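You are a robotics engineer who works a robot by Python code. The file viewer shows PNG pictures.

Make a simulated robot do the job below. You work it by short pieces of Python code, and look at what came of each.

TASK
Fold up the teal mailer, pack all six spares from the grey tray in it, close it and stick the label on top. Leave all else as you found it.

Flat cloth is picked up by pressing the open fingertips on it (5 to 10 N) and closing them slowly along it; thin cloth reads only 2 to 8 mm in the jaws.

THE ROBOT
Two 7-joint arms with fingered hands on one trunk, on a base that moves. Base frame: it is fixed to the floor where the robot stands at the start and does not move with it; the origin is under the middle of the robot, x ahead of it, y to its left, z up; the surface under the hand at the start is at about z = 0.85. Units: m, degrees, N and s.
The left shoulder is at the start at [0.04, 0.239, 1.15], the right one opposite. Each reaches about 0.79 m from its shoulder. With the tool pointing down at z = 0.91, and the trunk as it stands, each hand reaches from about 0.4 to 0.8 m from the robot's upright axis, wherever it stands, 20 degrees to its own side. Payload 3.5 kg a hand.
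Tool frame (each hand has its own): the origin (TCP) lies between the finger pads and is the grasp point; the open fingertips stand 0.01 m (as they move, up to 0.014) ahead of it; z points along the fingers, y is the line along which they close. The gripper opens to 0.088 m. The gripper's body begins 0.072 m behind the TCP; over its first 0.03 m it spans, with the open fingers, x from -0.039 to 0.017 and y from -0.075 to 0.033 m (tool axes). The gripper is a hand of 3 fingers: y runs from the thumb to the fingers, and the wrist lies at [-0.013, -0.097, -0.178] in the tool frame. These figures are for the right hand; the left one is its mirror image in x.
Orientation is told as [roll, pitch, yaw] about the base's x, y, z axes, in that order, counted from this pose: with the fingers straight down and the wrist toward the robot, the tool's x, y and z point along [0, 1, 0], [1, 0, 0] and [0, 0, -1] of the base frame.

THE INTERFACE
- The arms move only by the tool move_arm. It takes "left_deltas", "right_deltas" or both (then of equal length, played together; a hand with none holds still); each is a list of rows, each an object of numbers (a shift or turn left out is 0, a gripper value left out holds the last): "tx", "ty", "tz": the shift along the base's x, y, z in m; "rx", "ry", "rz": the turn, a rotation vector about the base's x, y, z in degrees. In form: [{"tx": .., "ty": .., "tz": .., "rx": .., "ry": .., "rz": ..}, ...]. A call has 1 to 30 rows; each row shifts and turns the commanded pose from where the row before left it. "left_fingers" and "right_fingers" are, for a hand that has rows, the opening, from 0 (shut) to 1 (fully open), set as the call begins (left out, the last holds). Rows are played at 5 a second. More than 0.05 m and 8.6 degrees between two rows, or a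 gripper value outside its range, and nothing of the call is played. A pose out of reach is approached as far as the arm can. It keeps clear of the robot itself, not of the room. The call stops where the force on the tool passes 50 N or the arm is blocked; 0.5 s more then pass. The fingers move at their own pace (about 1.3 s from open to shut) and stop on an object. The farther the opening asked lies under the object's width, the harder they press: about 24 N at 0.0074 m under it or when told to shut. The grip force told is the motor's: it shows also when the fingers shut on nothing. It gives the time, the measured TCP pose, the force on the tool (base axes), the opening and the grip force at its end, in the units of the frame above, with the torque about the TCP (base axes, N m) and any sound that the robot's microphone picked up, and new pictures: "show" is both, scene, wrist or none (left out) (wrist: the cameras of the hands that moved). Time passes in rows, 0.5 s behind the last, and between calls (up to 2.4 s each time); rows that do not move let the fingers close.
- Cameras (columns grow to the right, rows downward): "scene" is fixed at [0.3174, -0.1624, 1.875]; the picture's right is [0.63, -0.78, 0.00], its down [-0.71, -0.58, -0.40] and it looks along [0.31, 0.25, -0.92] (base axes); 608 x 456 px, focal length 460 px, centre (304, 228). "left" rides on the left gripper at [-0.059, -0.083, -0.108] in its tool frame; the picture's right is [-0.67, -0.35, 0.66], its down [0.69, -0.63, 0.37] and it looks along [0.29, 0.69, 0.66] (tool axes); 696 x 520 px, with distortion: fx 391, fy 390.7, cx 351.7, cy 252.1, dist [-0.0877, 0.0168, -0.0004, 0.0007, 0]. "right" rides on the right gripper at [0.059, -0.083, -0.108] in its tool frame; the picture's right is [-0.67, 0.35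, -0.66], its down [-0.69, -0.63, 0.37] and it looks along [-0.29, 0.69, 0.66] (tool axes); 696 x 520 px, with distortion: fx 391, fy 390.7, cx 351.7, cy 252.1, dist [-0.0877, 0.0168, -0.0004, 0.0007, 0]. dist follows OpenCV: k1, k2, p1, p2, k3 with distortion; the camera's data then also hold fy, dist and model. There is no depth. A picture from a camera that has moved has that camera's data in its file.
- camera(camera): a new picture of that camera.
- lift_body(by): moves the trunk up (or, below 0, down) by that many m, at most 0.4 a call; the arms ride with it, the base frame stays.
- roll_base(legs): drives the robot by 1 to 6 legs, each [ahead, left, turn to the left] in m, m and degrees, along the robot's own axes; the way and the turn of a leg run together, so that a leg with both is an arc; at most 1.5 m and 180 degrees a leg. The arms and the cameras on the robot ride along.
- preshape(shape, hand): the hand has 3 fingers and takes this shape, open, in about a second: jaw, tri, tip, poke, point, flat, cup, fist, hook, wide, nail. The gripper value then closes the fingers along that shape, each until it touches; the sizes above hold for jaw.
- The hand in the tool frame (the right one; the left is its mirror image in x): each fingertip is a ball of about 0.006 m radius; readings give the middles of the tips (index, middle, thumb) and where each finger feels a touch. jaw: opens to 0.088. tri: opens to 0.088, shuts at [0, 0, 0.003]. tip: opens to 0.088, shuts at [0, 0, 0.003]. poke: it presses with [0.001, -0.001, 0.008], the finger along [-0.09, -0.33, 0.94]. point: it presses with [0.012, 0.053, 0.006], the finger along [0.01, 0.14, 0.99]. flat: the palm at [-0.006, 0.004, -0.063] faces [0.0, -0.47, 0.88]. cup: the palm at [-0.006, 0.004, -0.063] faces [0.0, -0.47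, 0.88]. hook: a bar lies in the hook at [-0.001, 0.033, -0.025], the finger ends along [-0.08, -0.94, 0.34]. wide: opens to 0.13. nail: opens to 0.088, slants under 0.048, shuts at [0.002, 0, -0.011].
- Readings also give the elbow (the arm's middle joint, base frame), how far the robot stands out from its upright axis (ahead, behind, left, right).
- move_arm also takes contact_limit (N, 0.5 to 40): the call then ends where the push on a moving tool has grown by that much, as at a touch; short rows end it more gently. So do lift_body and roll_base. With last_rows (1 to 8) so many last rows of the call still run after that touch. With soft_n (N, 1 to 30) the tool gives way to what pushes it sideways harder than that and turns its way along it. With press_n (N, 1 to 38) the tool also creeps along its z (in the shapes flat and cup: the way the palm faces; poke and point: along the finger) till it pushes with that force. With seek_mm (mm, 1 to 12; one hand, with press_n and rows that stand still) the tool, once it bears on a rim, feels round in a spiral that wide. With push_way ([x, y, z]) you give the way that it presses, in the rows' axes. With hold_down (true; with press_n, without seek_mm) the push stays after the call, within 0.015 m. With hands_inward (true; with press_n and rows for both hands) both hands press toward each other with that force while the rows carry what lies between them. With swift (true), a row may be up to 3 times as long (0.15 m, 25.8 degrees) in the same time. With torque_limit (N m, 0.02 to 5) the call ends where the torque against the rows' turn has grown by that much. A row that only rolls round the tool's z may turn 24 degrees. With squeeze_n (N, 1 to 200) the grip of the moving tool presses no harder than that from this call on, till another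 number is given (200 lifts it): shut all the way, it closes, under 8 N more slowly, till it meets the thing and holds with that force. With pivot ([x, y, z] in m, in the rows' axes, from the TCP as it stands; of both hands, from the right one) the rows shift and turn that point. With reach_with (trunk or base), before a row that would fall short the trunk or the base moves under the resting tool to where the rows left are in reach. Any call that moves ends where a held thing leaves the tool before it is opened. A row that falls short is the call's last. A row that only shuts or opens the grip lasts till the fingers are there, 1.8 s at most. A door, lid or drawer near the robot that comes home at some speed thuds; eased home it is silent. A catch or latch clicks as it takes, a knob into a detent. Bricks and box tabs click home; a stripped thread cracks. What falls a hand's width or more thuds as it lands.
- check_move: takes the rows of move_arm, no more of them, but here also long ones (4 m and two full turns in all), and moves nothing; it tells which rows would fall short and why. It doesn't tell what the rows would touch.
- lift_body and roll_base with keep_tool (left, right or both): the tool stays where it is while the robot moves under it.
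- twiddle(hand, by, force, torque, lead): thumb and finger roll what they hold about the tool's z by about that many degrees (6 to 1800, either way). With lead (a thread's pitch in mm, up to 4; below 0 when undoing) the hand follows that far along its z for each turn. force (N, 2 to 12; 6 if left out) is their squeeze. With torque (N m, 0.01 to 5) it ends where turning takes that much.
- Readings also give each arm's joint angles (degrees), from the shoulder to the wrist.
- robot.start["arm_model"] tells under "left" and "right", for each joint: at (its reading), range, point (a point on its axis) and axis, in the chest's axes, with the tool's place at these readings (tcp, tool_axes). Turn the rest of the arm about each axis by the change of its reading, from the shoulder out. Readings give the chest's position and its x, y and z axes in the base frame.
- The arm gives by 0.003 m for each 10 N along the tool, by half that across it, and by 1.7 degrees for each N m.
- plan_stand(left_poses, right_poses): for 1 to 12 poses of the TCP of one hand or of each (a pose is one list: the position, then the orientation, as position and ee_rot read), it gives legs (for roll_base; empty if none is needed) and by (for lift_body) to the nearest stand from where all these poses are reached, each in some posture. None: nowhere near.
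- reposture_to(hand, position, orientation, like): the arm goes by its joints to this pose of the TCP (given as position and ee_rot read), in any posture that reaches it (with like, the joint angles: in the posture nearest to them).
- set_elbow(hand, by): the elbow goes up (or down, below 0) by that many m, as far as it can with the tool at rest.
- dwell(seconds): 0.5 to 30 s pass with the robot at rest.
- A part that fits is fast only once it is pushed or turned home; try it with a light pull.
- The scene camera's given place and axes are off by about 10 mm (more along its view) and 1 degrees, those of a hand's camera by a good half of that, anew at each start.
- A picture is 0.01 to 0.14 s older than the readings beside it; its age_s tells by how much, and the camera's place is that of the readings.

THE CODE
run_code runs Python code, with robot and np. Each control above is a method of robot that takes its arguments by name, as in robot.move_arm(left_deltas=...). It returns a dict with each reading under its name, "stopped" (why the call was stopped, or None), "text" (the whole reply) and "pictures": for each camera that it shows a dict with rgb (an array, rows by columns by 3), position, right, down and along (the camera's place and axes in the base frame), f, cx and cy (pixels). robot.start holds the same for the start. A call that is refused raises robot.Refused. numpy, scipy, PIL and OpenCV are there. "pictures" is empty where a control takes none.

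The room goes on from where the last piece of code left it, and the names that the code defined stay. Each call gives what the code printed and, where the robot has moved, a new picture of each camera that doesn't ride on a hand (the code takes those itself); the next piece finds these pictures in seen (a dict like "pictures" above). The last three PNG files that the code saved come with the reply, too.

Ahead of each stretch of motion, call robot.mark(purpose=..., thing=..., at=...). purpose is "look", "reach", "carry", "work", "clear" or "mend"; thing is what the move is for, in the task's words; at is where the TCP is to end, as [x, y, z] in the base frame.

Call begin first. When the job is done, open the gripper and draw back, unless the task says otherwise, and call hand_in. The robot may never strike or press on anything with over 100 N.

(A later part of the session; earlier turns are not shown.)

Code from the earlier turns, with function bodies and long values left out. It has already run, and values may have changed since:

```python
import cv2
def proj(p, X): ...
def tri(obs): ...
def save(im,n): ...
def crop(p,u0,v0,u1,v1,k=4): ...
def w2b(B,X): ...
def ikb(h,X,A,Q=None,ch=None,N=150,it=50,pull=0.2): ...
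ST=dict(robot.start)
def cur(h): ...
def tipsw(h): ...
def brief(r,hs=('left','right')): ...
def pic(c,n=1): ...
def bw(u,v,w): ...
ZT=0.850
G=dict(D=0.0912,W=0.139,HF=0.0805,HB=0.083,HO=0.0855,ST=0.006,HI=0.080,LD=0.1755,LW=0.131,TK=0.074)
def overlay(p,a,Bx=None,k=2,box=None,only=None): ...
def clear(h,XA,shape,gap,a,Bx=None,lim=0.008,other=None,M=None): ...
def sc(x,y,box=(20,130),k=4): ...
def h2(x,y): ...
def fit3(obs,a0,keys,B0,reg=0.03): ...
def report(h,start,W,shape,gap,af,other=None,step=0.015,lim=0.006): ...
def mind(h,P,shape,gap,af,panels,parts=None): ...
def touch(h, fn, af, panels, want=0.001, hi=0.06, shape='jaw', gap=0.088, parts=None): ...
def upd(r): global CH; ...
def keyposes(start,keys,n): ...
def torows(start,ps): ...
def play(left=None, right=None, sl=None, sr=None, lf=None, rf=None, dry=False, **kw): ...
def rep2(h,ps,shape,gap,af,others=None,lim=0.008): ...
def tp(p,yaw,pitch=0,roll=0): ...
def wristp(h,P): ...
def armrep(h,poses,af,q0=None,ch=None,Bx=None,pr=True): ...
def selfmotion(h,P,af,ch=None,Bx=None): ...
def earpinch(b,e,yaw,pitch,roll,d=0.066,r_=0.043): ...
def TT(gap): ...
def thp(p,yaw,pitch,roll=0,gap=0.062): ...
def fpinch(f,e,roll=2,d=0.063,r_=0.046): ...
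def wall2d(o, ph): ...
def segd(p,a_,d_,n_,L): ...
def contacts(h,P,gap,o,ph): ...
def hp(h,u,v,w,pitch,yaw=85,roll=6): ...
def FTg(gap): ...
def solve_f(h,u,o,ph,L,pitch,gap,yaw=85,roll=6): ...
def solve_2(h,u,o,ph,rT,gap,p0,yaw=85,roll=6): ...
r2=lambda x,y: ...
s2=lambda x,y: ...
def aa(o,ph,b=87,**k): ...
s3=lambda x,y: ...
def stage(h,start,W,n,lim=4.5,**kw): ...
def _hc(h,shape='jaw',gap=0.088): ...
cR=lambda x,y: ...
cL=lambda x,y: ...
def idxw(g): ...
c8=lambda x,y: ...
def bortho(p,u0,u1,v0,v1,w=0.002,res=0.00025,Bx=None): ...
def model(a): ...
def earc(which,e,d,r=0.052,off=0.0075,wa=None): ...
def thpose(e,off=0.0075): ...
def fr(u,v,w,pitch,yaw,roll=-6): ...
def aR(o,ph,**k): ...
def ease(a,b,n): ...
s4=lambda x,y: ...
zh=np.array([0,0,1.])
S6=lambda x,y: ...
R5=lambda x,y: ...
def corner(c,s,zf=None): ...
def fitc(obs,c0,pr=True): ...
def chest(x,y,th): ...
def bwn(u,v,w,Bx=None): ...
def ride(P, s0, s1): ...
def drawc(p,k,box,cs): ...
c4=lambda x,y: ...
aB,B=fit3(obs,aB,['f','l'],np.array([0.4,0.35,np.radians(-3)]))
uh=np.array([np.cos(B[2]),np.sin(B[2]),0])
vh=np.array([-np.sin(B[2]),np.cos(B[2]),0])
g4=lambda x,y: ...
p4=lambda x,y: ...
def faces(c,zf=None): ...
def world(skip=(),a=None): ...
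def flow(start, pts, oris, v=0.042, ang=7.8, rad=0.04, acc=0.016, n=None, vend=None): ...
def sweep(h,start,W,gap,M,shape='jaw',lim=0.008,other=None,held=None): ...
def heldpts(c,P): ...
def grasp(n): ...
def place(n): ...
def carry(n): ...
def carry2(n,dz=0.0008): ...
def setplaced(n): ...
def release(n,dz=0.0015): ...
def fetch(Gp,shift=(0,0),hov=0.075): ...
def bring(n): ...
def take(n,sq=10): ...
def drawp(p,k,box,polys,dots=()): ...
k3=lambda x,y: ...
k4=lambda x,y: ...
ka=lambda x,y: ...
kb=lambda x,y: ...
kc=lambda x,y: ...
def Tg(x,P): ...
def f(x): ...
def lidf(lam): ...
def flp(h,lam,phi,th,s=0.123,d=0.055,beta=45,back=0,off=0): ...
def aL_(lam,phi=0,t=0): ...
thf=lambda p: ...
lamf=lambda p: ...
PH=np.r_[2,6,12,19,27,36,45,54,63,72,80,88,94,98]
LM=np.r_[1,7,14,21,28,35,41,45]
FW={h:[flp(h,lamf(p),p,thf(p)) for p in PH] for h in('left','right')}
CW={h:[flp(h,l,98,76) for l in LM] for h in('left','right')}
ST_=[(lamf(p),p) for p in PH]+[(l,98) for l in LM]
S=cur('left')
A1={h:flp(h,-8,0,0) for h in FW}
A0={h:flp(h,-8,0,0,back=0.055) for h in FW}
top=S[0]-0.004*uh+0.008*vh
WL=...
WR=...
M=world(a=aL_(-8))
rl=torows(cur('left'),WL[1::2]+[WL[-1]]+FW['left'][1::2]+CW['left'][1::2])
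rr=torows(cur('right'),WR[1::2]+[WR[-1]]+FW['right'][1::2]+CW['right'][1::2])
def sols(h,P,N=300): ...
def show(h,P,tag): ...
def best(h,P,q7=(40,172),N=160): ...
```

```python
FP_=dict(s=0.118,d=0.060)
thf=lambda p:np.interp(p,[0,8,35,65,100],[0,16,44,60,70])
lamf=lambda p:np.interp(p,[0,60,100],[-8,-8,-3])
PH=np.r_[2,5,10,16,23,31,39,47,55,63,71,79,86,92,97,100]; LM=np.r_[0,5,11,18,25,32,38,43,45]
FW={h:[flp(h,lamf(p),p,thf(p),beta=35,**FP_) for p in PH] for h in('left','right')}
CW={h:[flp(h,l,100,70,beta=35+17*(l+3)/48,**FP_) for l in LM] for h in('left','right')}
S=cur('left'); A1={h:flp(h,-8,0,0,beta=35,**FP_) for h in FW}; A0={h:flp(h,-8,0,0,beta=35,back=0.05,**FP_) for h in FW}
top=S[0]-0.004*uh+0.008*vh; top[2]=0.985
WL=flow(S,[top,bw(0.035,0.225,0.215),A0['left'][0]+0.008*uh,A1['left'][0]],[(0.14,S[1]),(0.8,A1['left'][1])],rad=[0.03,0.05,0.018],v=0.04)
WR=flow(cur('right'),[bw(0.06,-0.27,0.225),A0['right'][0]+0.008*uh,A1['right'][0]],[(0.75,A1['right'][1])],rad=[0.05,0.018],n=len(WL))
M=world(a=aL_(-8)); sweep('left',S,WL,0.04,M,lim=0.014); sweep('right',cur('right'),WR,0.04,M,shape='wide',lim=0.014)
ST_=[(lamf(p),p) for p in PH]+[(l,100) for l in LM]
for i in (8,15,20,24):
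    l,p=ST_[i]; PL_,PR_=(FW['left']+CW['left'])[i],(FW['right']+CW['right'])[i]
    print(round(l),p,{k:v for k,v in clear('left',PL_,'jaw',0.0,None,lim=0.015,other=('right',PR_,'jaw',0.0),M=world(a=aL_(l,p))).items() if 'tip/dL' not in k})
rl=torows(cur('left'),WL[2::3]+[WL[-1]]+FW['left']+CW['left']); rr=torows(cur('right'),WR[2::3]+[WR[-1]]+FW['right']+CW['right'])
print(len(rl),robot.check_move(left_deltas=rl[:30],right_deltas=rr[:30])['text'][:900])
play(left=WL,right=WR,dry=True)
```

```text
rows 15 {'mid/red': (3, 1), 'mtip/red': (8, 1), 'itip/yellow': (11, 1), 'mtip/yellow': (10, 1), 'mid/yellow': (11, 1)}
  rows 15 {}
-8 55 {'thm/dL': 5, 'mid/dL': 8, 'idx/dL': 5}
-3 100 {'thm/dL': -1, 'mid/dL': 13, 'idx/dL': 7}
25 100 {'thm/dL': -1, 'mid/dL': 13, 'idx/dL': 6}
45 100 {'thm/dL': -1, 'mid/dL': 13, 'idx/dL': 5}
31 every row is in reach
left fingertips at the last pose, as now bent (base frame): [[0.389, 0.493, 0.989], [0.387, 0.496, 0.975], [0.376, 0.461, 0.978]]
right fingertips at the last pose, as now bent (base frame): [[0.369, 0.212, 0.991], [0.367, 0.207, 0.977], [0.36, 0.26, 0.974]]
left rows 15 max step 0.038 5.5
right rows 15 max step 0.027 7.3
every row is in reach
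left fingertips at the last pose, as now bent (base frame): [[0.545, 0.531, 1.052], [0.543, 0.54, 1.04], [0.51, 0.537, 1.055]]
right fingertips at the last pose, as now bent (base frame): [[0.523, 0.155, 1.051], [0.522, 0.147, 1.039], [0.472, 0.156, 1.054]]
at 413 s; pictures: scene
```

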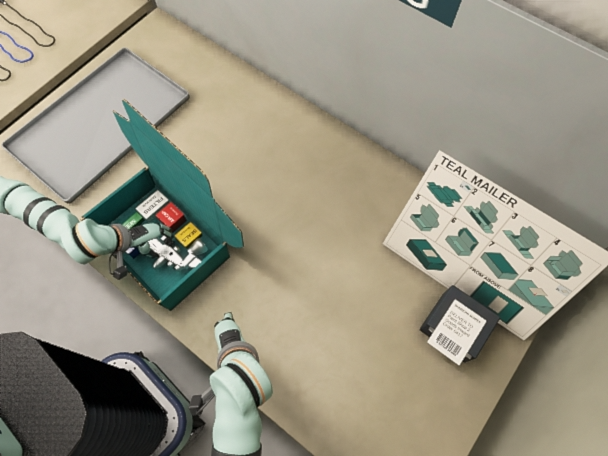

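```python
robot.mark(purpose='clear',thing='silver spray gun spare',at=(cur('left')[0]-[0,0,0.002]).round(4).tolist())
r=upd(robot.move_arm(left_deltas=[dict(tz=-0.0018),dict(tx=-0.001)],left_fingers=0.038/0.088)); brief(r,['left'])
S=cur('left'); top=S[0]-0.004*uh+0.006*vh; top[2]=0.985
WL=flow(S,[top,bw(0.035,0.225,0.215),A0['left'][0]+0.008*uh,A1['left'][0]],[(0.14,S[1]),(0.8,A1['left'][1])],rad=[0.03,0.05,0.018],v=0.038)
WR=flow(cur('right'),[bw(0.06,-0.27,0.225),A0['right'][0]+0.008*uh,A1['right'][0]],[(0.75,A1['right'][1])],rad=[0.05,0.018],n=len(WL))
robot.mark(purpose='reach',thing='teal mailer, dust flaps',at=A1['left'][0].round(4).tolist())
r=play(left=WL,right=WR,lf=0.038/0.088,rf=0.28)
pS=pic('scene',4); pL=pic('left',2); pR=pic('right',2)
only=['front','back','lid','tuck','d','o']
save(overlay(pS,aL_(-8),B,4,(40,80,290,340),only=only),'s.png')
save(overlay(pL,aL_(-8),B,1.6 and 2,(0,0,696,520),only=only),'l.png'); save(overlay(pR,aL_(-8),B,2,(0,0,696,520),only=only),'r.png')
```

```text
t 413.6 stopped: None
  left [0.3946, 0.3317, 0.8689] [-10.3, -2.3, -3.0] F [1.5, 0.9, 0.2] gap 0.0309 grip 0.1 q [63, 42, -63, 112, 57, -93, 113]
  | left_touch: [-, -, [-0.0028, -0.0209, 0.001]]
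  | left joints allow a turn about the tool's z of: [60.0, -40.0]
left rows 15 max step 0.038 5.4
right rows 15 max step 0.027 7.3
t 417.8 stopped: None
  left [0.5267, 0.5396, 1.052] [-55.1, 8.2, -4.7] F [-1.0, -0.1, 0.4] gap 0.0379 grip 0.1 q [57, 62, -25, 73, 125, -72, 52]
  right [0.4987, 0.15, 1.0514] [54.9, 7.9, -4.6] F [-0.1, -0.2, 0.7] gap 0.0373 grip 0.1 q [66, 54, -39, 85, 104, -58, 72]
  | left joints allow a turn about the tool's z of: [70.0, -90.0]
  | right joints allow a turn about the tool's z of: [100.0, -90.0]
   miss left [-2.1  1.3 -0.1] 0.2
   miss right [ 1.7 -1.3 -0.7] 0.2
at 418 s; pictures: scene, s.png, l.png, r.png
```

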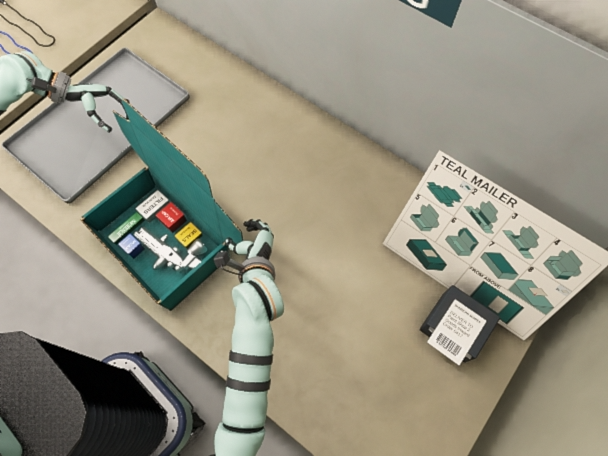

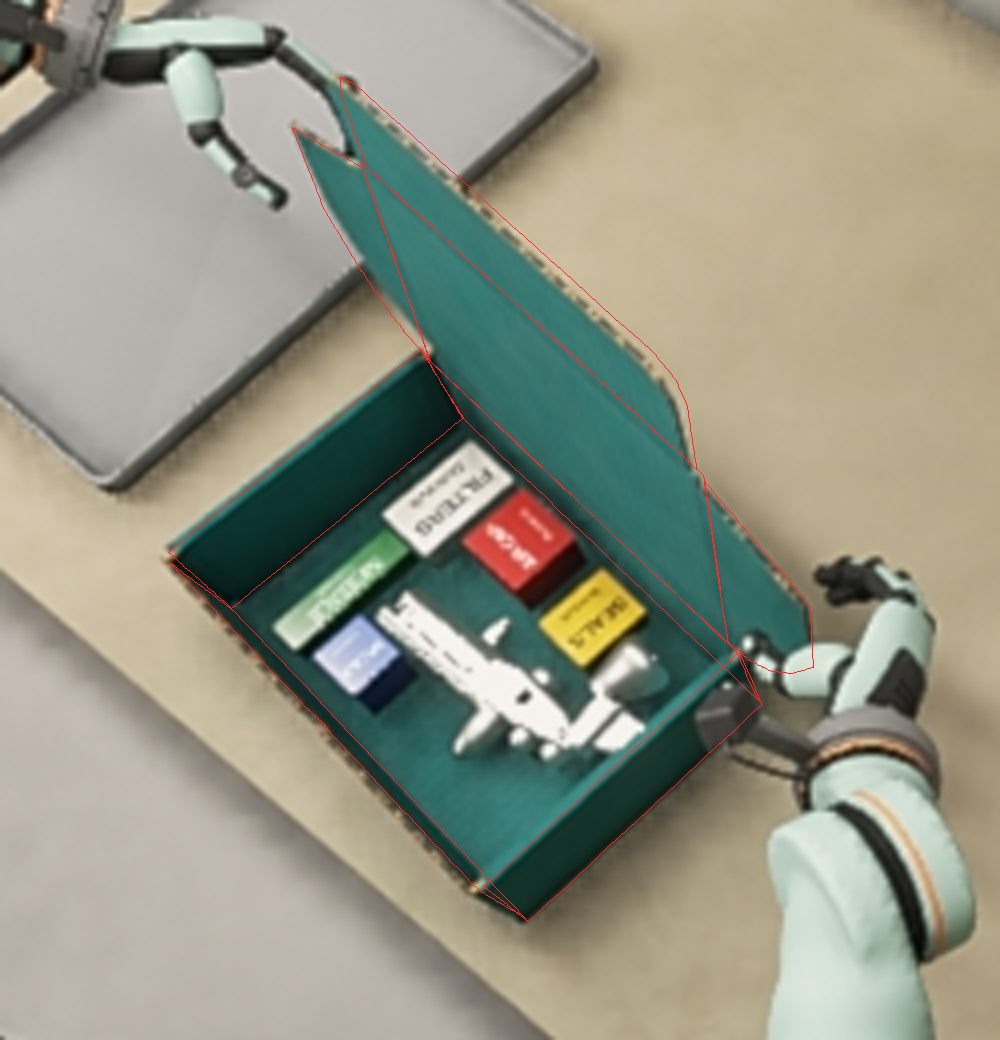

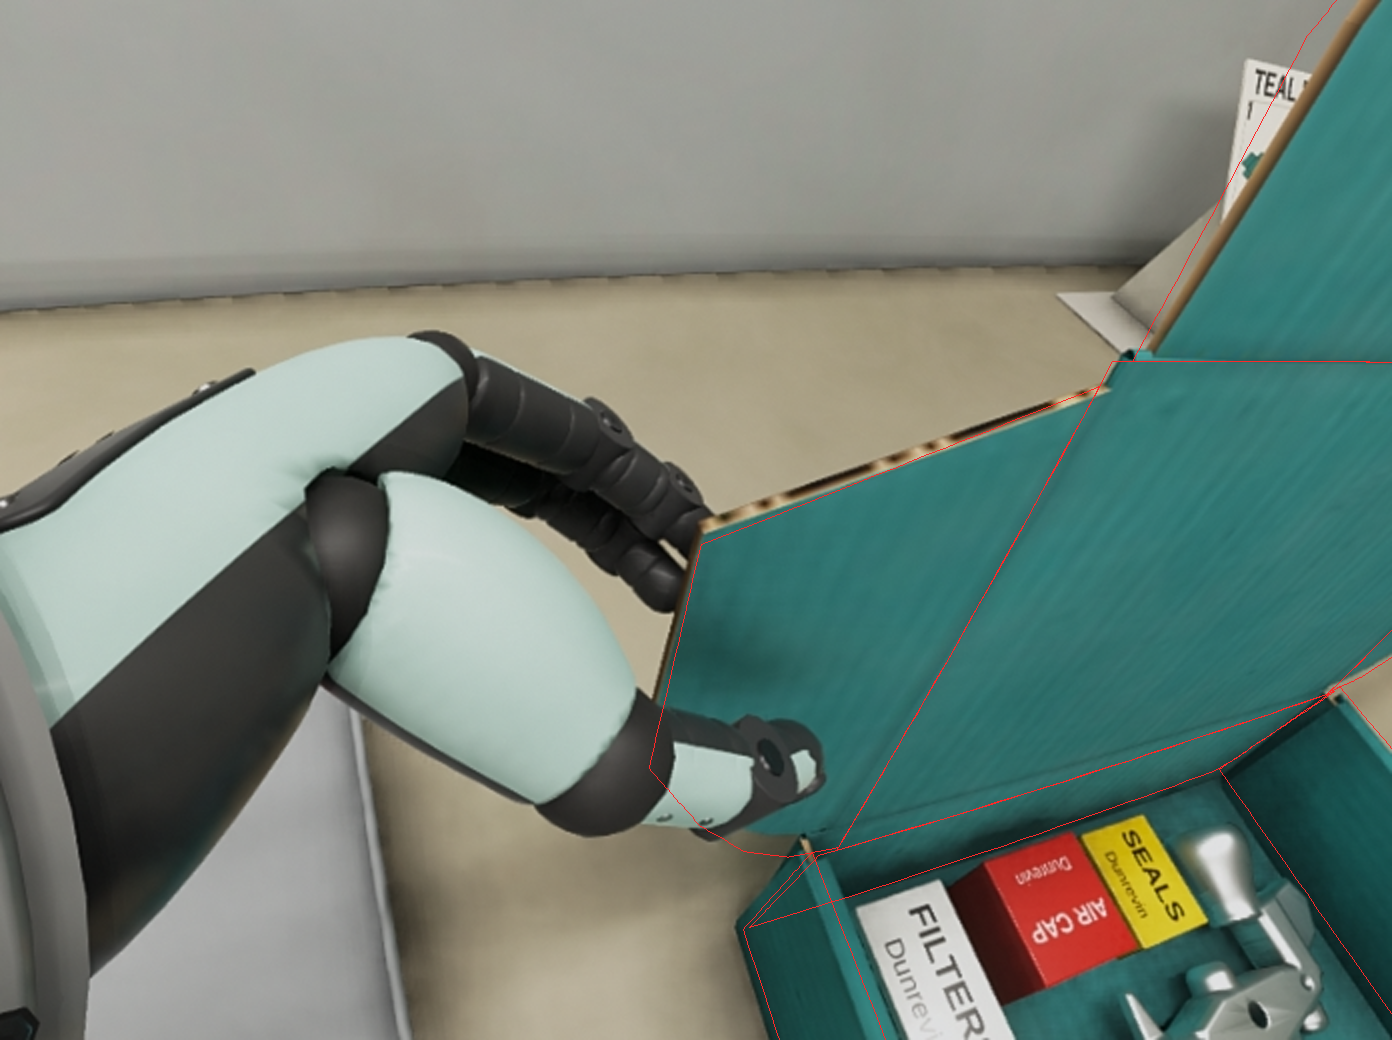

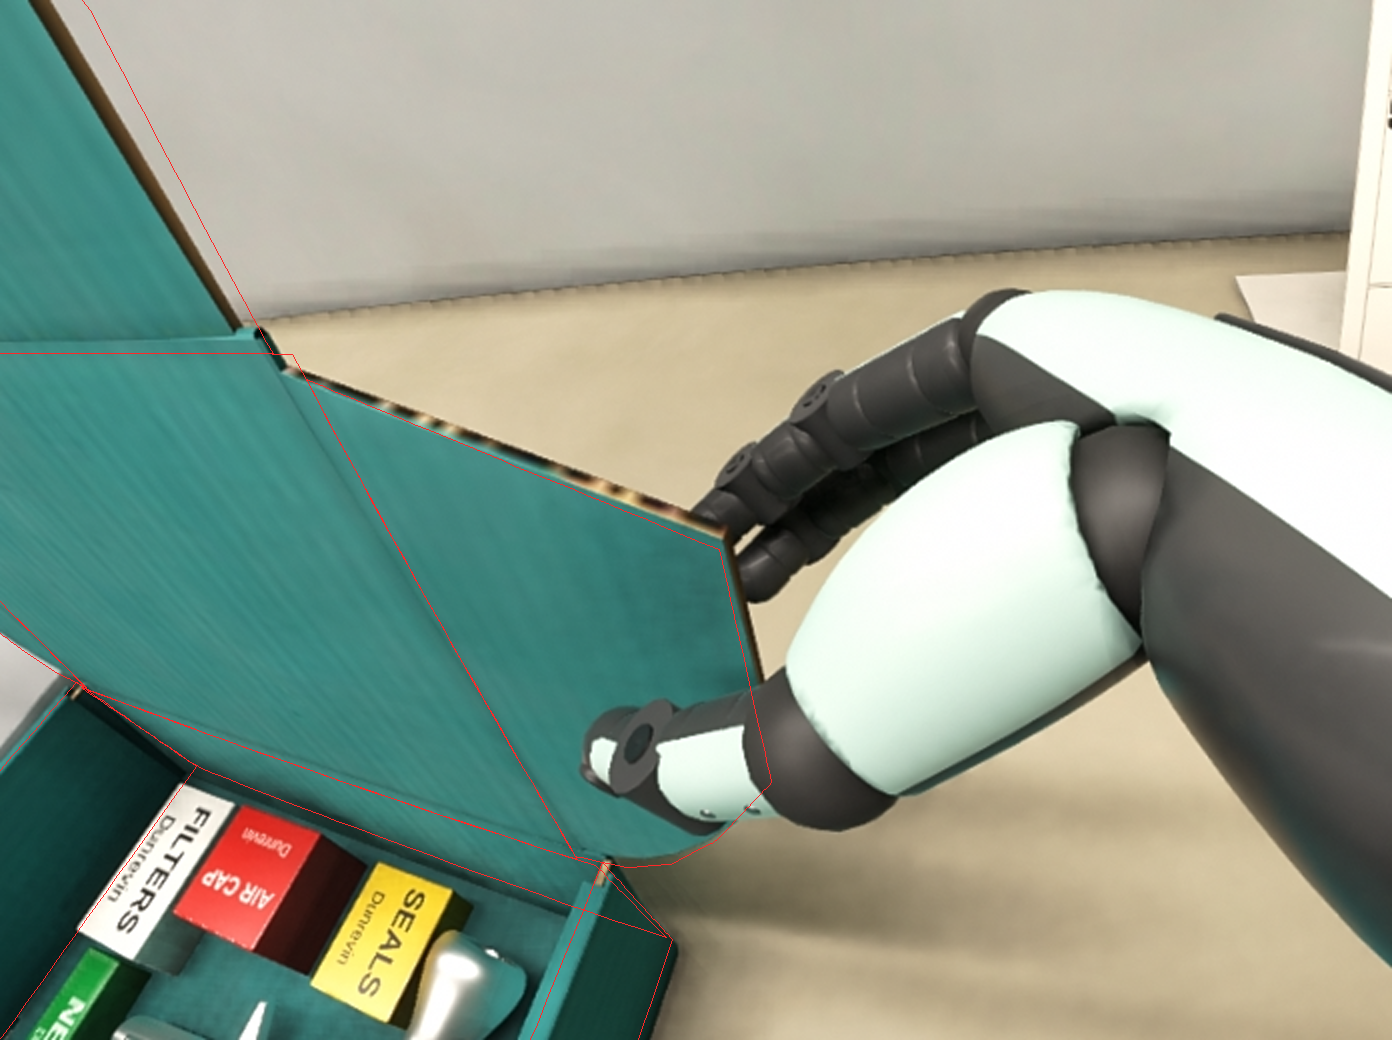

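```python
def lortho(p,lam,v0,v1,s0,s1,k=3500,off=-0.0011):
    H,es,nl=lidf(lam); vs=v1-(np.arange(int((v1-v0)*k))+.5)/k; ss=s1-(np.arange(int((s1-s0)*k))+.5)/k
    Sg_,V=np.meshgrid(ss,vs,indexing='ij'); P=H+off*nl+V.reshape(-1,1)*vh+Sg_.reshape(-1,1)*es; uv=proj(p,P)
    im=np.ascontiguousarray(cv2.remap(p['rgb'],uv[:,0].reshape(V.shape).astype(np.float32),uv[:,1].reshape(V.shape).astype(np.float32),cv2.INTER_CUBIC))
    g=cv2.createCLAHE(4,(4,4)).apply(im[:,:,1]); im=np.dstack([g]*3)
    for s_ in np.arange(np.ceil(s0/.01)*.01,s1,.01):
        r_=int((s1-s_)*k); cv2.putText(im,f'{s_:.2f}',(0,r_+4),0,0.4,(255,0,0),1)
        for v in np.arange(np.ceil(v0/.01)*.01,v1,.01): cv2.drawMarker(im,(int((v1-v)*k),r_),(255,0,0),0,4,1)
    for v in np.arange(np.ceil(v0/.01)*.01,v1,.02): cv2.putText(im,f'{v:.2f}',(int((v1-v)*k)-16,12),0,0.4,(255,0,0),1)
    return im
save(np.hstack([lortho(pL,-8,0.08,0.22,-0.02,0.2,4500),lortho(pR,-8,-0.22,-0.08,-0.02,0.2,4500)]),'o.png')
s4=lambda x,y:sc(x,y,(40,80),4)
for nm,o in (('dL corner',[(pL,*h2(703,529)),(pS,*s4(293,126))]),('dR corner',[(pR,*h2(725,537)),(pS,*s4(806,605))]),('lid TL',[(pL,*h2(1128,356)),(pS,*s4(358,160))]),('lid TR',[(pR,*h2(260,333)),(pS,*s4(695,468))]),
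             ('ear L',[(pL,*h2(806,842)),(pR,*h2(80,688)),(pS,*s4(428,351))]),('ear R',[(pL,*h2(1332,692)),(pR,*h2(607,866)),(pS,*s4(739,652))])):
    X,res=tri(o); print(nm,(w2b(B,X)-[0,0,ZT]).round(4),np.round(res,4))
```

```text
dL corner [0.1121 0.2043 0.2262] [0.0006 0.0006]
dR corner [ 0.1086 -0.2073  0.231 ] [0.0008 0.0008]
lid TL [0.1146 0.1313 0.2602] [0.0002 0.0002]
lid TR [ 0.1146 -0.1294  0.263 ] [0.0002 0.0002]
ear L [0.0941 0.1405 0.083 ] [0.0023 0.0032 0.0013]
ear R [ 0.0922 -0.141   0.082 ] [0.0004 0.0007 0.0007]
at 418 s; pictures: o.png
```

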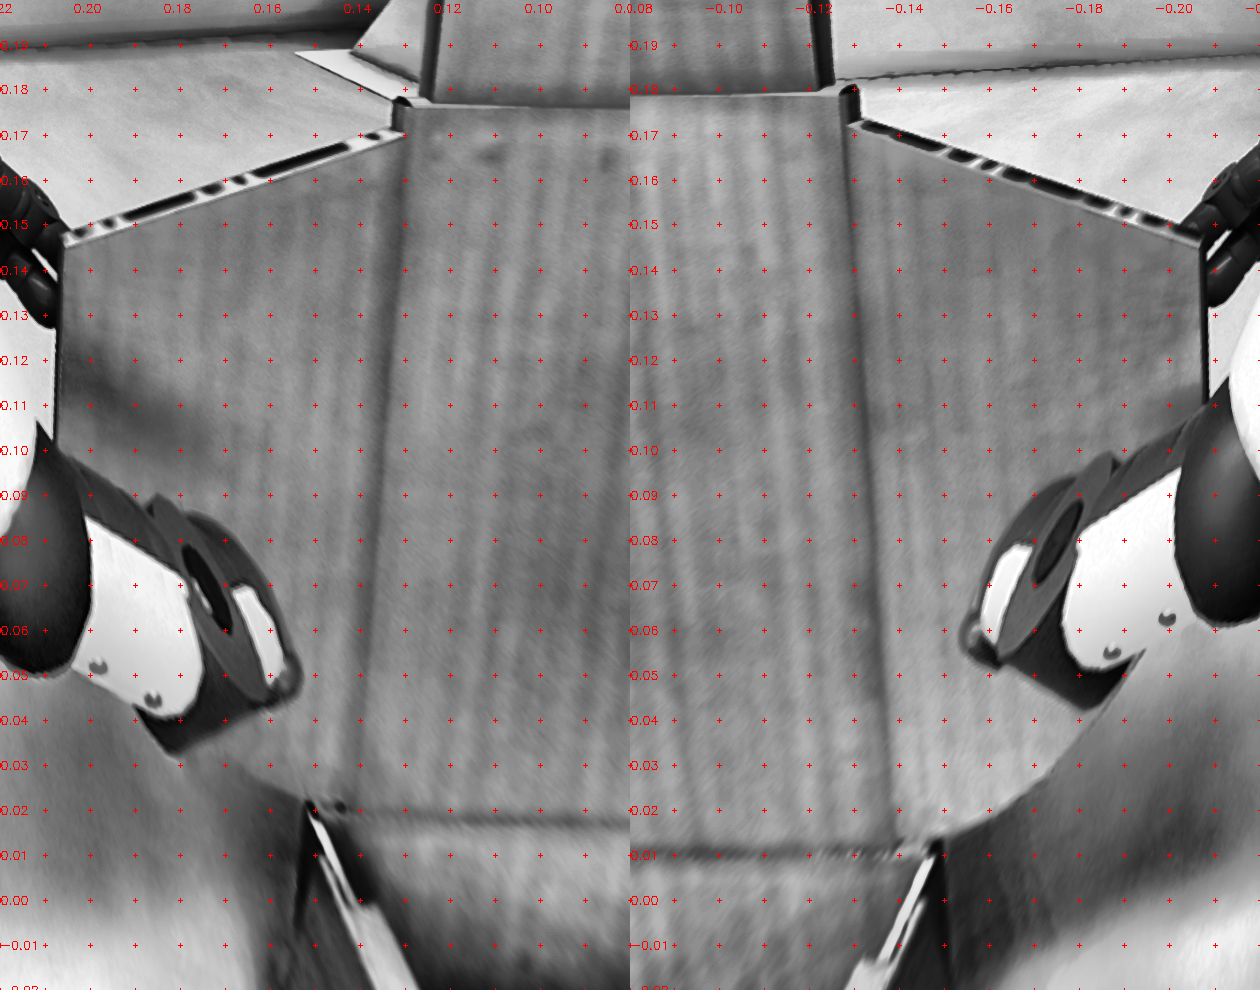

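```python
G['LW']=0.130; G['HB']=0.0845
def hu(lam): return float(np.interp(lam,[-5.5,12],[0.098,0.0925]))
def lidf(lam):
    l=np.radians(lam); return bw(hu(lam),0,0.0855),-uh*np.sin(l)+zh*np.cos(l),uh*np.cos(l)+zh*np.sin(l)
def aL_(lam,phi=0,t=0,phiR=None):
    b=90-np.degrees(np.arcsin((hu(lam)-G['D'])/G['HB'])); return dict(aB,b=b,l=lam+90-b,dL=phi,dR=phi if phiR is None else phiR,t=t)
robot.mark(purpose='reach',thing='teal mailer, dust flaps',at=cur('left')[0].round(4).tolist())
r=upd(robot.move_arm(left_deltas=[{}],right_deltas=[{}],left_fingers=0,right_fingers=0,squeeze_n=16)); brief(r)
H,es,nl=lidf(-5.5); SD={}
for h,sg in(('left',1),('right',-1)):
    T=tipsw(h); c=(T[:2].mean(0)+T[2])/2-H; SD[h]=dict(s=float(c@es),d=float(sg*c@vh-G['LW'])); print(h,SD[h],'off',round(c@nl,4),ST[h+'_fingertips'])
pS=pic('scene',4); save(overlay(pS,aL_(-5.5),B,4,(40,80,290,340),only=only),'s.png')
```

```text
t 419.7 stopped: None
  left [0.5267, 0.5398, 1.052] [-55.1, 8.2, -4.7] F [0.0, -1.3, 0.8] gap 0.0002 grip 15.8 q [57, 62, -25, 73, 125, -72, 52]
  right [0.4985, 0.1502, 1.0514] [54.9, 7.9, -4.6] F [-0.2, 1.2, -0.1] gap 0.0004 grip 16.2 q [66, 54, -39, 85, 104, -58, 72]
  | left_mean force: [0.13, 0.0, -0.17]
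  | left_touch: [[-0.0052, -0.0011, 0.0044], [0.0098, 0.0001, 0.0044], [0.0001, -0.0038, 0.0017]]
  | right_mean force: [-0.15, -0.1, -0.07]
  | right_touch: [[0.004, -0.0008, 0.0029], [-0.0103, 0.0004, 0.0043], [0.0009, -0.0041, 0.0025]]
  | left joints allow a turn about the tool's z of: [70.0, -90.0]
  | right joints allow a turn about the tool's z of: [100.0, -90.0]
left {'s': 0.11406124467063784, 'd': 0.06371081856679059} off -0.0054 [[-0.0055, 0.0024, 0.0033], [0.0092, 0.0033, 0.0042], [0.0007, -0.0071, 0.0023]]
right {'s': 0.11371481757407363, 'd': 0.06341733733513474} off -0.0017 [[0.0045, 0.0019, 0.0025], [-0.0104, 0.0038, 0.0038], [0.0002, -0.0075, 0.003]]
at 420 s; pictures: scene, s.png
```

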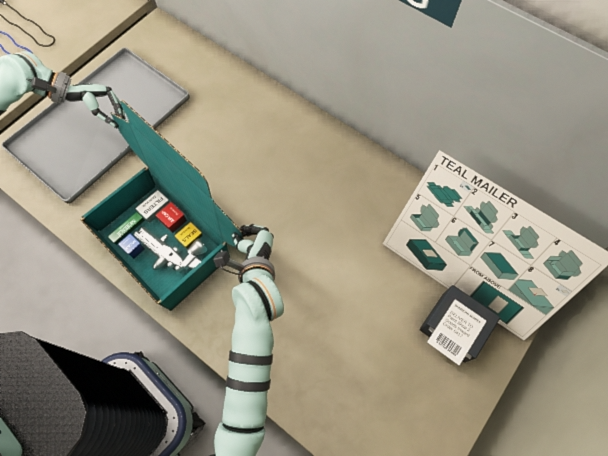

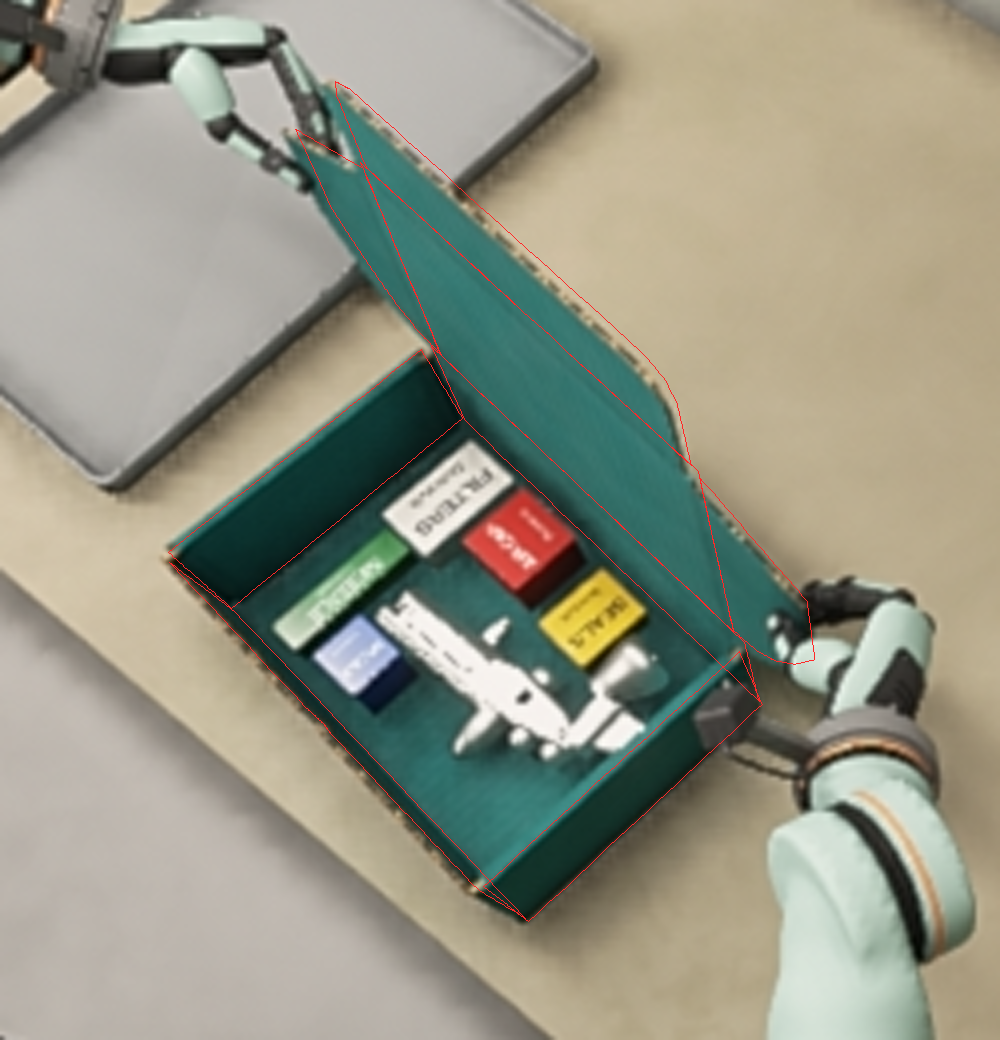

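```python
def flp(h,lam,phi,th,s=0.114,d=0.0628,beta=35,back=0,off=0):
    sg=1 if h=='left' else -1; H,es,nl=lidf(lam); p,t,b=np.radians([phi,th,beta])
    ed=lambda a:sg*vh*np.cos(a)-nl*np.sin(a); en=lambda a:nl*np.cos(a)+sg*vh*np.sin(a)
    y=en(t); z=-ed(t)*np.cos(b)-es*np.sin(b); A=np.stack([np.cross(y,z),y,z],1)
    return (H+sg*G['LW']*vh+s*es+d*ed(p)+off*en(p)-A@np.array([0,-0.002,0.003+back]),A)
lamf=lambda p:np.interp(p,[0,30,80,100],[-5.5,-7.5,-7.5,-5])
PH=np.r_[4,7,12,18,25,32,40,48,56,64,72,80,87,93,98,101]
FW={h:[flp(h,lamf(p),p,thf(p-2)) for p in PH] for h in('left','right')}
play(left=FW['left'],right=FW['right'],dry=True)
robot.mark(purpose='work',thing='teal mailer, dust flaps',at=FW['left'][-1][0].round(4).tolist())
r=play(left=FW['left'],right=FW['right'],contact_limit=16)
print(r['left_elbow'],r['right_elbow'],r['left_fingertips'],r['right_fingertips'])
pS=pic('scene',4); pL=pic('left',2); pR=pic('right',2); a_=aL_(-5,100)
save(overlay(pS,a_,B,4,(40,80,290,340),only=only),'s.png')
save(overlay(pL,a_,B,2,(0,0,696,520),only=only),'l.png'); save(overlay(pR,a_,B,2,(0,0,696,520),only=only),'r.png')
```

```text
left rows 16 max step 0.009 8.1
right rows 16 max step 0.009 8.1
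every row is in reach
left fingertips at the last pose, as now bent (base frame): [[0.467, 0.47, 1.058], [0.459, 0.475, 1.046], [0.459, 0.462, 1.055]]
right fingertips at the last pose, as now bent (base frame): [[0.445, 0.229, 1.059], [0.438, 0.227, 1.047], [0.439, 0.238, 1.056]]
left rows 16 max step 0.009 8.1
right rows 16 max step 0.009 8.1
t 424.9 stopped: None
  left [0.4603, 0.474, 1.0568] [-50.4, 1.7, 66.1] F [1.0, 5.7, 0.5] gap 0.0002 grip 15.7 q [50, 28, -19, 122, 55, -148, 173]
  right [0.4393, 0.2274, 1.0588] [50.5, 1.5, -75.5] F [-0.5, -7.5, -3.4] gap 0.0006 grip 15.3 q [56, 0, -26, 107, 32, -152, 172]
  | left_touch: [[-0.0057, 0.001, 0.0042], [0.0073, -0.0023, 0.0078], [-0.0005, -0.0085, -0.0033]]
  | right_touch: [[0.0069, 0.0034, 0.0064], [-0.0071, 0.0012, 0.0089], [0.0019, -0.0052, -0.0061]]
  | left joints allow a turn about the tool's z of: [360.0, -40.0]
  | right joints allow a turn about the tool's z of: [10.0, -360.0]
   miss left [0.7 3.6 0.5] 1.0
   miss right [-0.5 -2.3  2.5] 1.1
[0.195, 0.6299, 0.9677] [0.1609, 0.1169, 0.9574] [[-0.0055, 0.0042, 0.0044], [0.0101, 0.0003, 0.0023], [-0.0021, -0.0095, 0.0019]] [[0.0045, 0.0064, 0.0028], [-0.0098, 0.0031, 0.0032], [0.0026, -0.008, 0.0023]]
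at 425 s; pictures: scene, s.png, l.png, r.png
```

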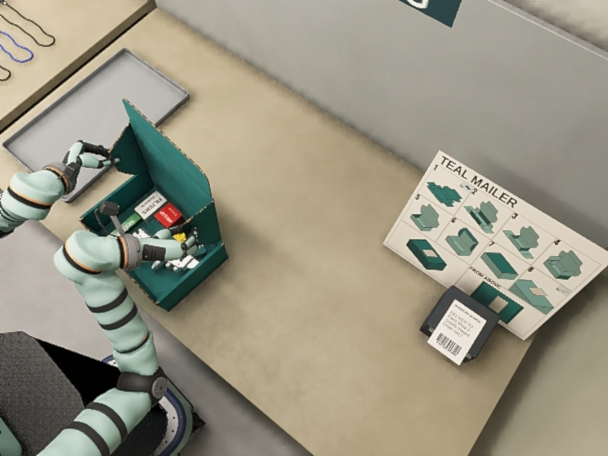

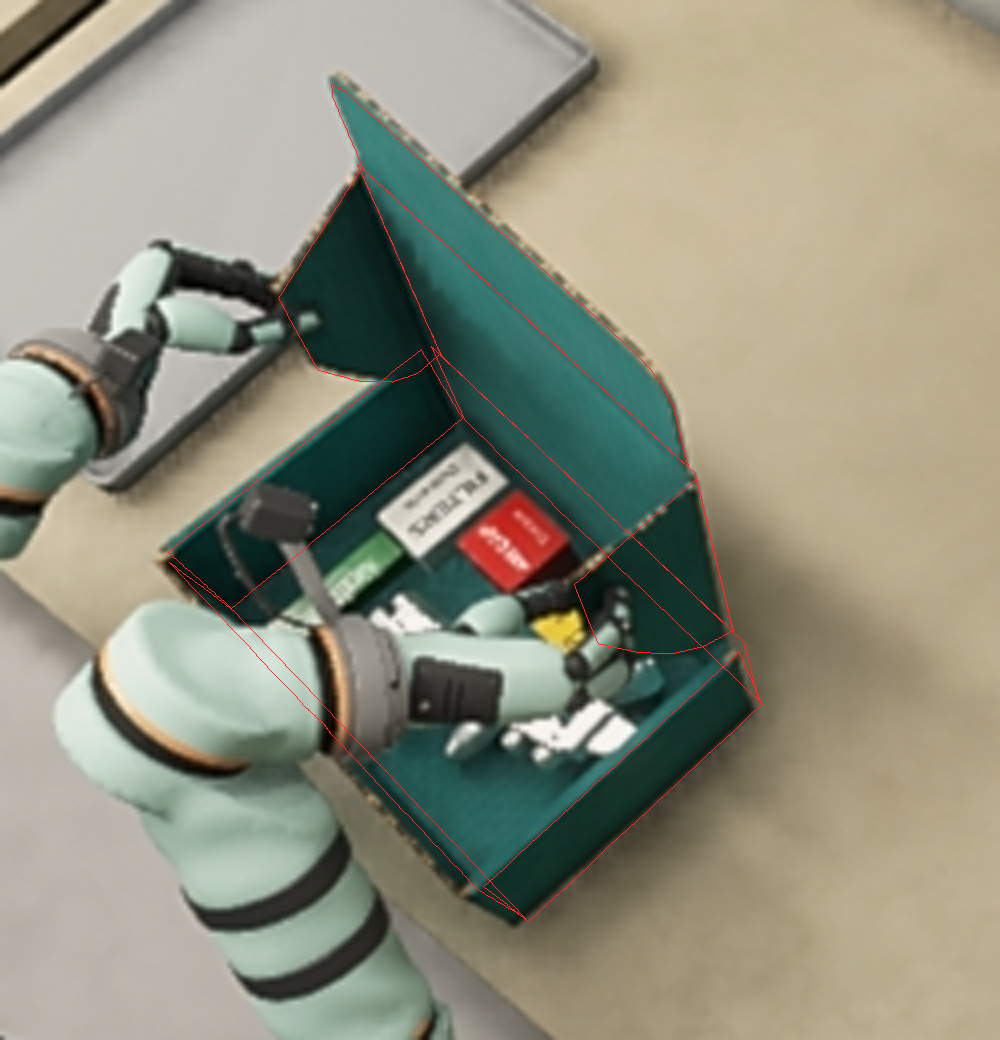

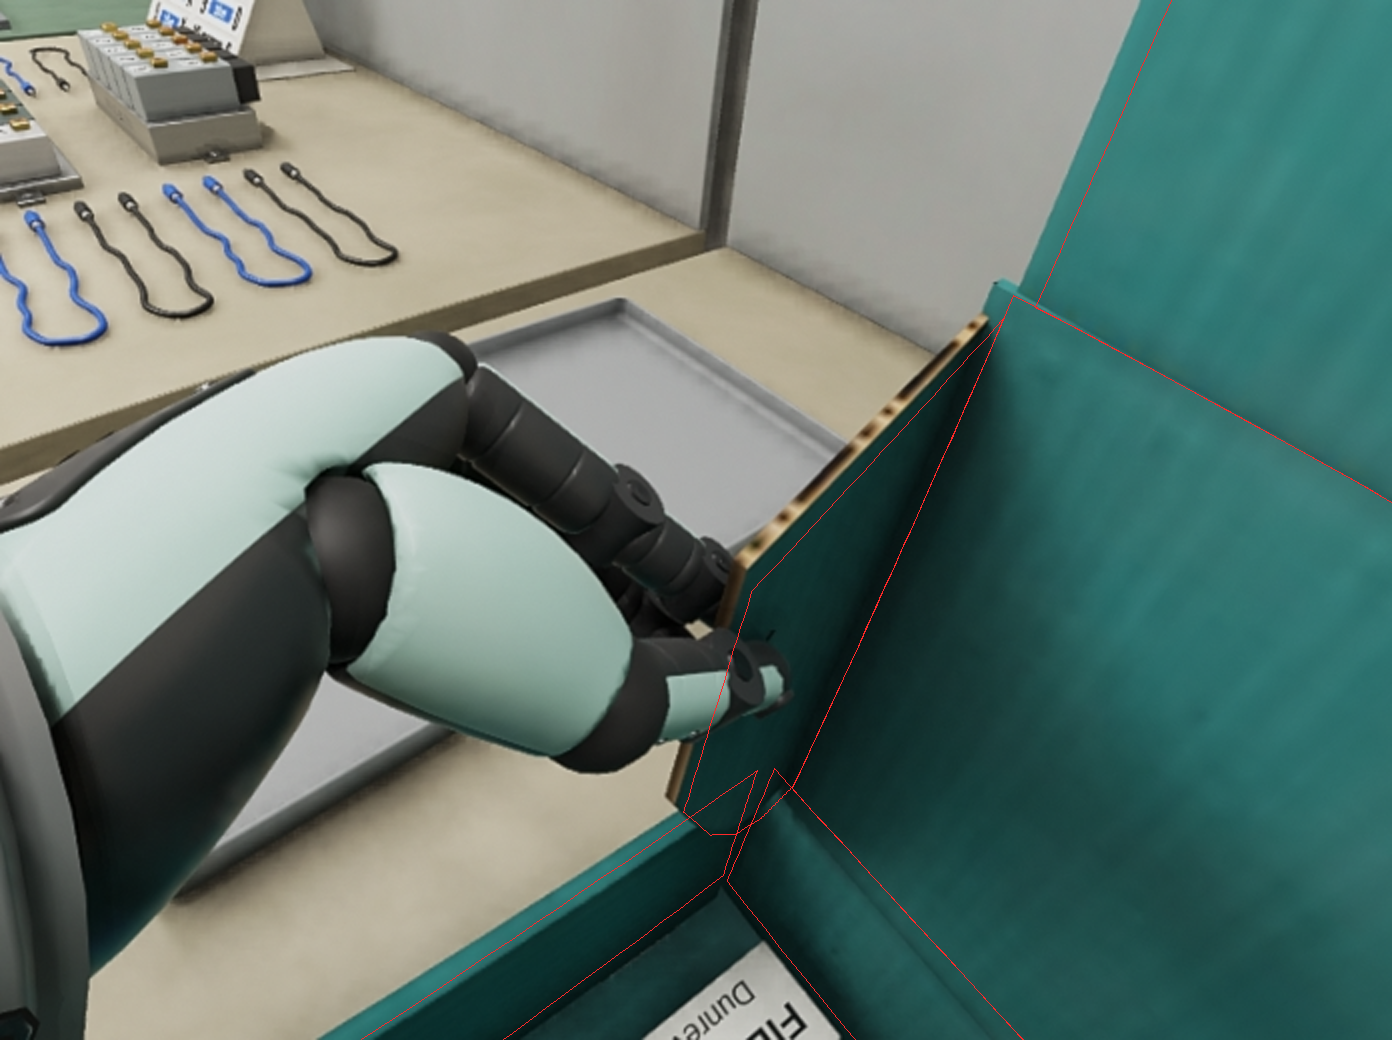

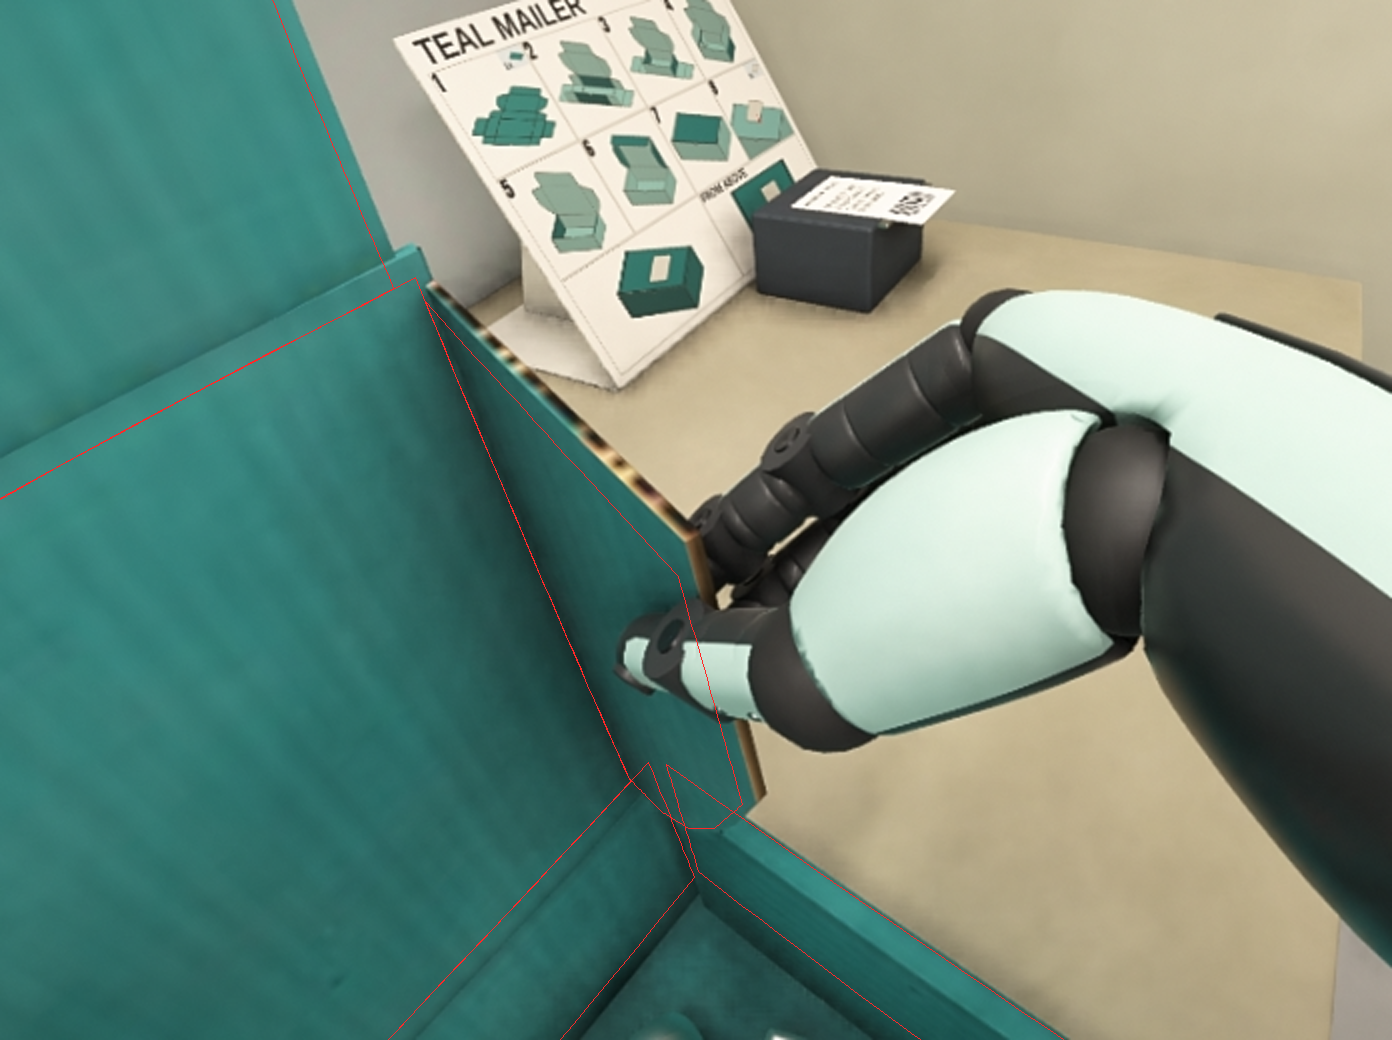

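```python
G['LD']=0.176
obs=[(pS,'front',5,s4(160,562)),(pS,'front',1,s4(463,897)),(pS,'oL',1,s4(158,551)),(pS,'oL',2,s4(423,352)),(pS,'oR',1,s4(474,893)),(pS,'oR',2,s4(733,658)),(pS,'oR',3,s4(753,710)),(pS,'oR',0,s4(515,925)),
 (pS,'lid',2,s4(357,168)),(pS,'lid',1,s4(695,480)),(pS,'dL',5,s4(275,290)),(pS,'dR',5,s4(578,575)),(pS,'dL',4,s4(316,368)),
 (pL,'lid',2,h2(1002,287)),(pL,'dL',5,h2(740,567)),(pL,'dL',4,h2(672,797)),(pR,'lid',1,h2(412,250)),(pR,'dR',5,h2(692,538)),(pR,'dR',4,h2(762,795))]
a1,B1=fit3(obs,aL_(-5,98),['f','b','l','dL','dR'],B)
for nm,o in (('lidTL',[(pL,*h2(1002,287)),(pS,*s4(357,168))]),('lidTR',[(pR,*h2(412,250)),(pS,*s4(695,480))]),('dL',[(pL,*h2(740,567)),(pS,*s4(275,290))]),('dR',[(pR,*h2(692,538)),(pS,*s4(578,575))]),('dL4',[(pL,*h2(672,797)),(pS,*s4(316,368))])):
    X,res=tri(o); print(nm,(w2b(B1,X)-[0,0,ZT]).round(4),np.round(res,4))
for h in('left','right'):
    X,A=cur(h); print(h,[(w2b(B1,X+A@np.array(t))-[0,0,ZT]).round(4).tolist() for t in ST[h+'_touch'] if t is not None])
save(np.hstack([crop(pL,290,340,450,500,4),crop(pR,280,340,440,500,4)]),'c.png')
```

```text
[0.4009 0.3551] -5.05 {'f': 85.6, 'b': 85.9, 'l': -3.0, 't': 0, 'efL': 90, 'efR': 90, 'ebL': 90, 'ebR': 90, 'oL': 90, 'oR': 90, 'sL': 90, 'sR': 90, 'iL': 90, 'iR': 90, 'dL': 98.2, 'dR': 96.7} res [1.1 0.7 0.8 1.8 0.5 0.3 0.5 1.1 1.9 2.1 0.2 3.2 1.4 2.5 0.9 0.3 4.2 2.4
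 0.1]
lidTL [0.1148 0.13   0.2603] [0.002 0.002]
lidTR [ 0.1163 -0.133   0.2645] [0.0023 0.0023]
dL [0.0442 0.1215 0.2316] [0.0001 0.0001]
dR [ 0.0453 -0.1207  0.2378] [0.0026 0.0026]
dL4 [0.0376 0.1218 0.1604] [0.0007 0.0007]
left [[0.0555, 0.1225, 0.2085], [0.0491, 0.1208, 0.1963], [0.0439, 0.1164, 0.2095]]
right [[0.0594, -0.1239, 0.21], [0.052, -0.1239, 0.1976], [0.0445, -0.1202, 0.2143]]
at 425 s; pictures: c.png
```

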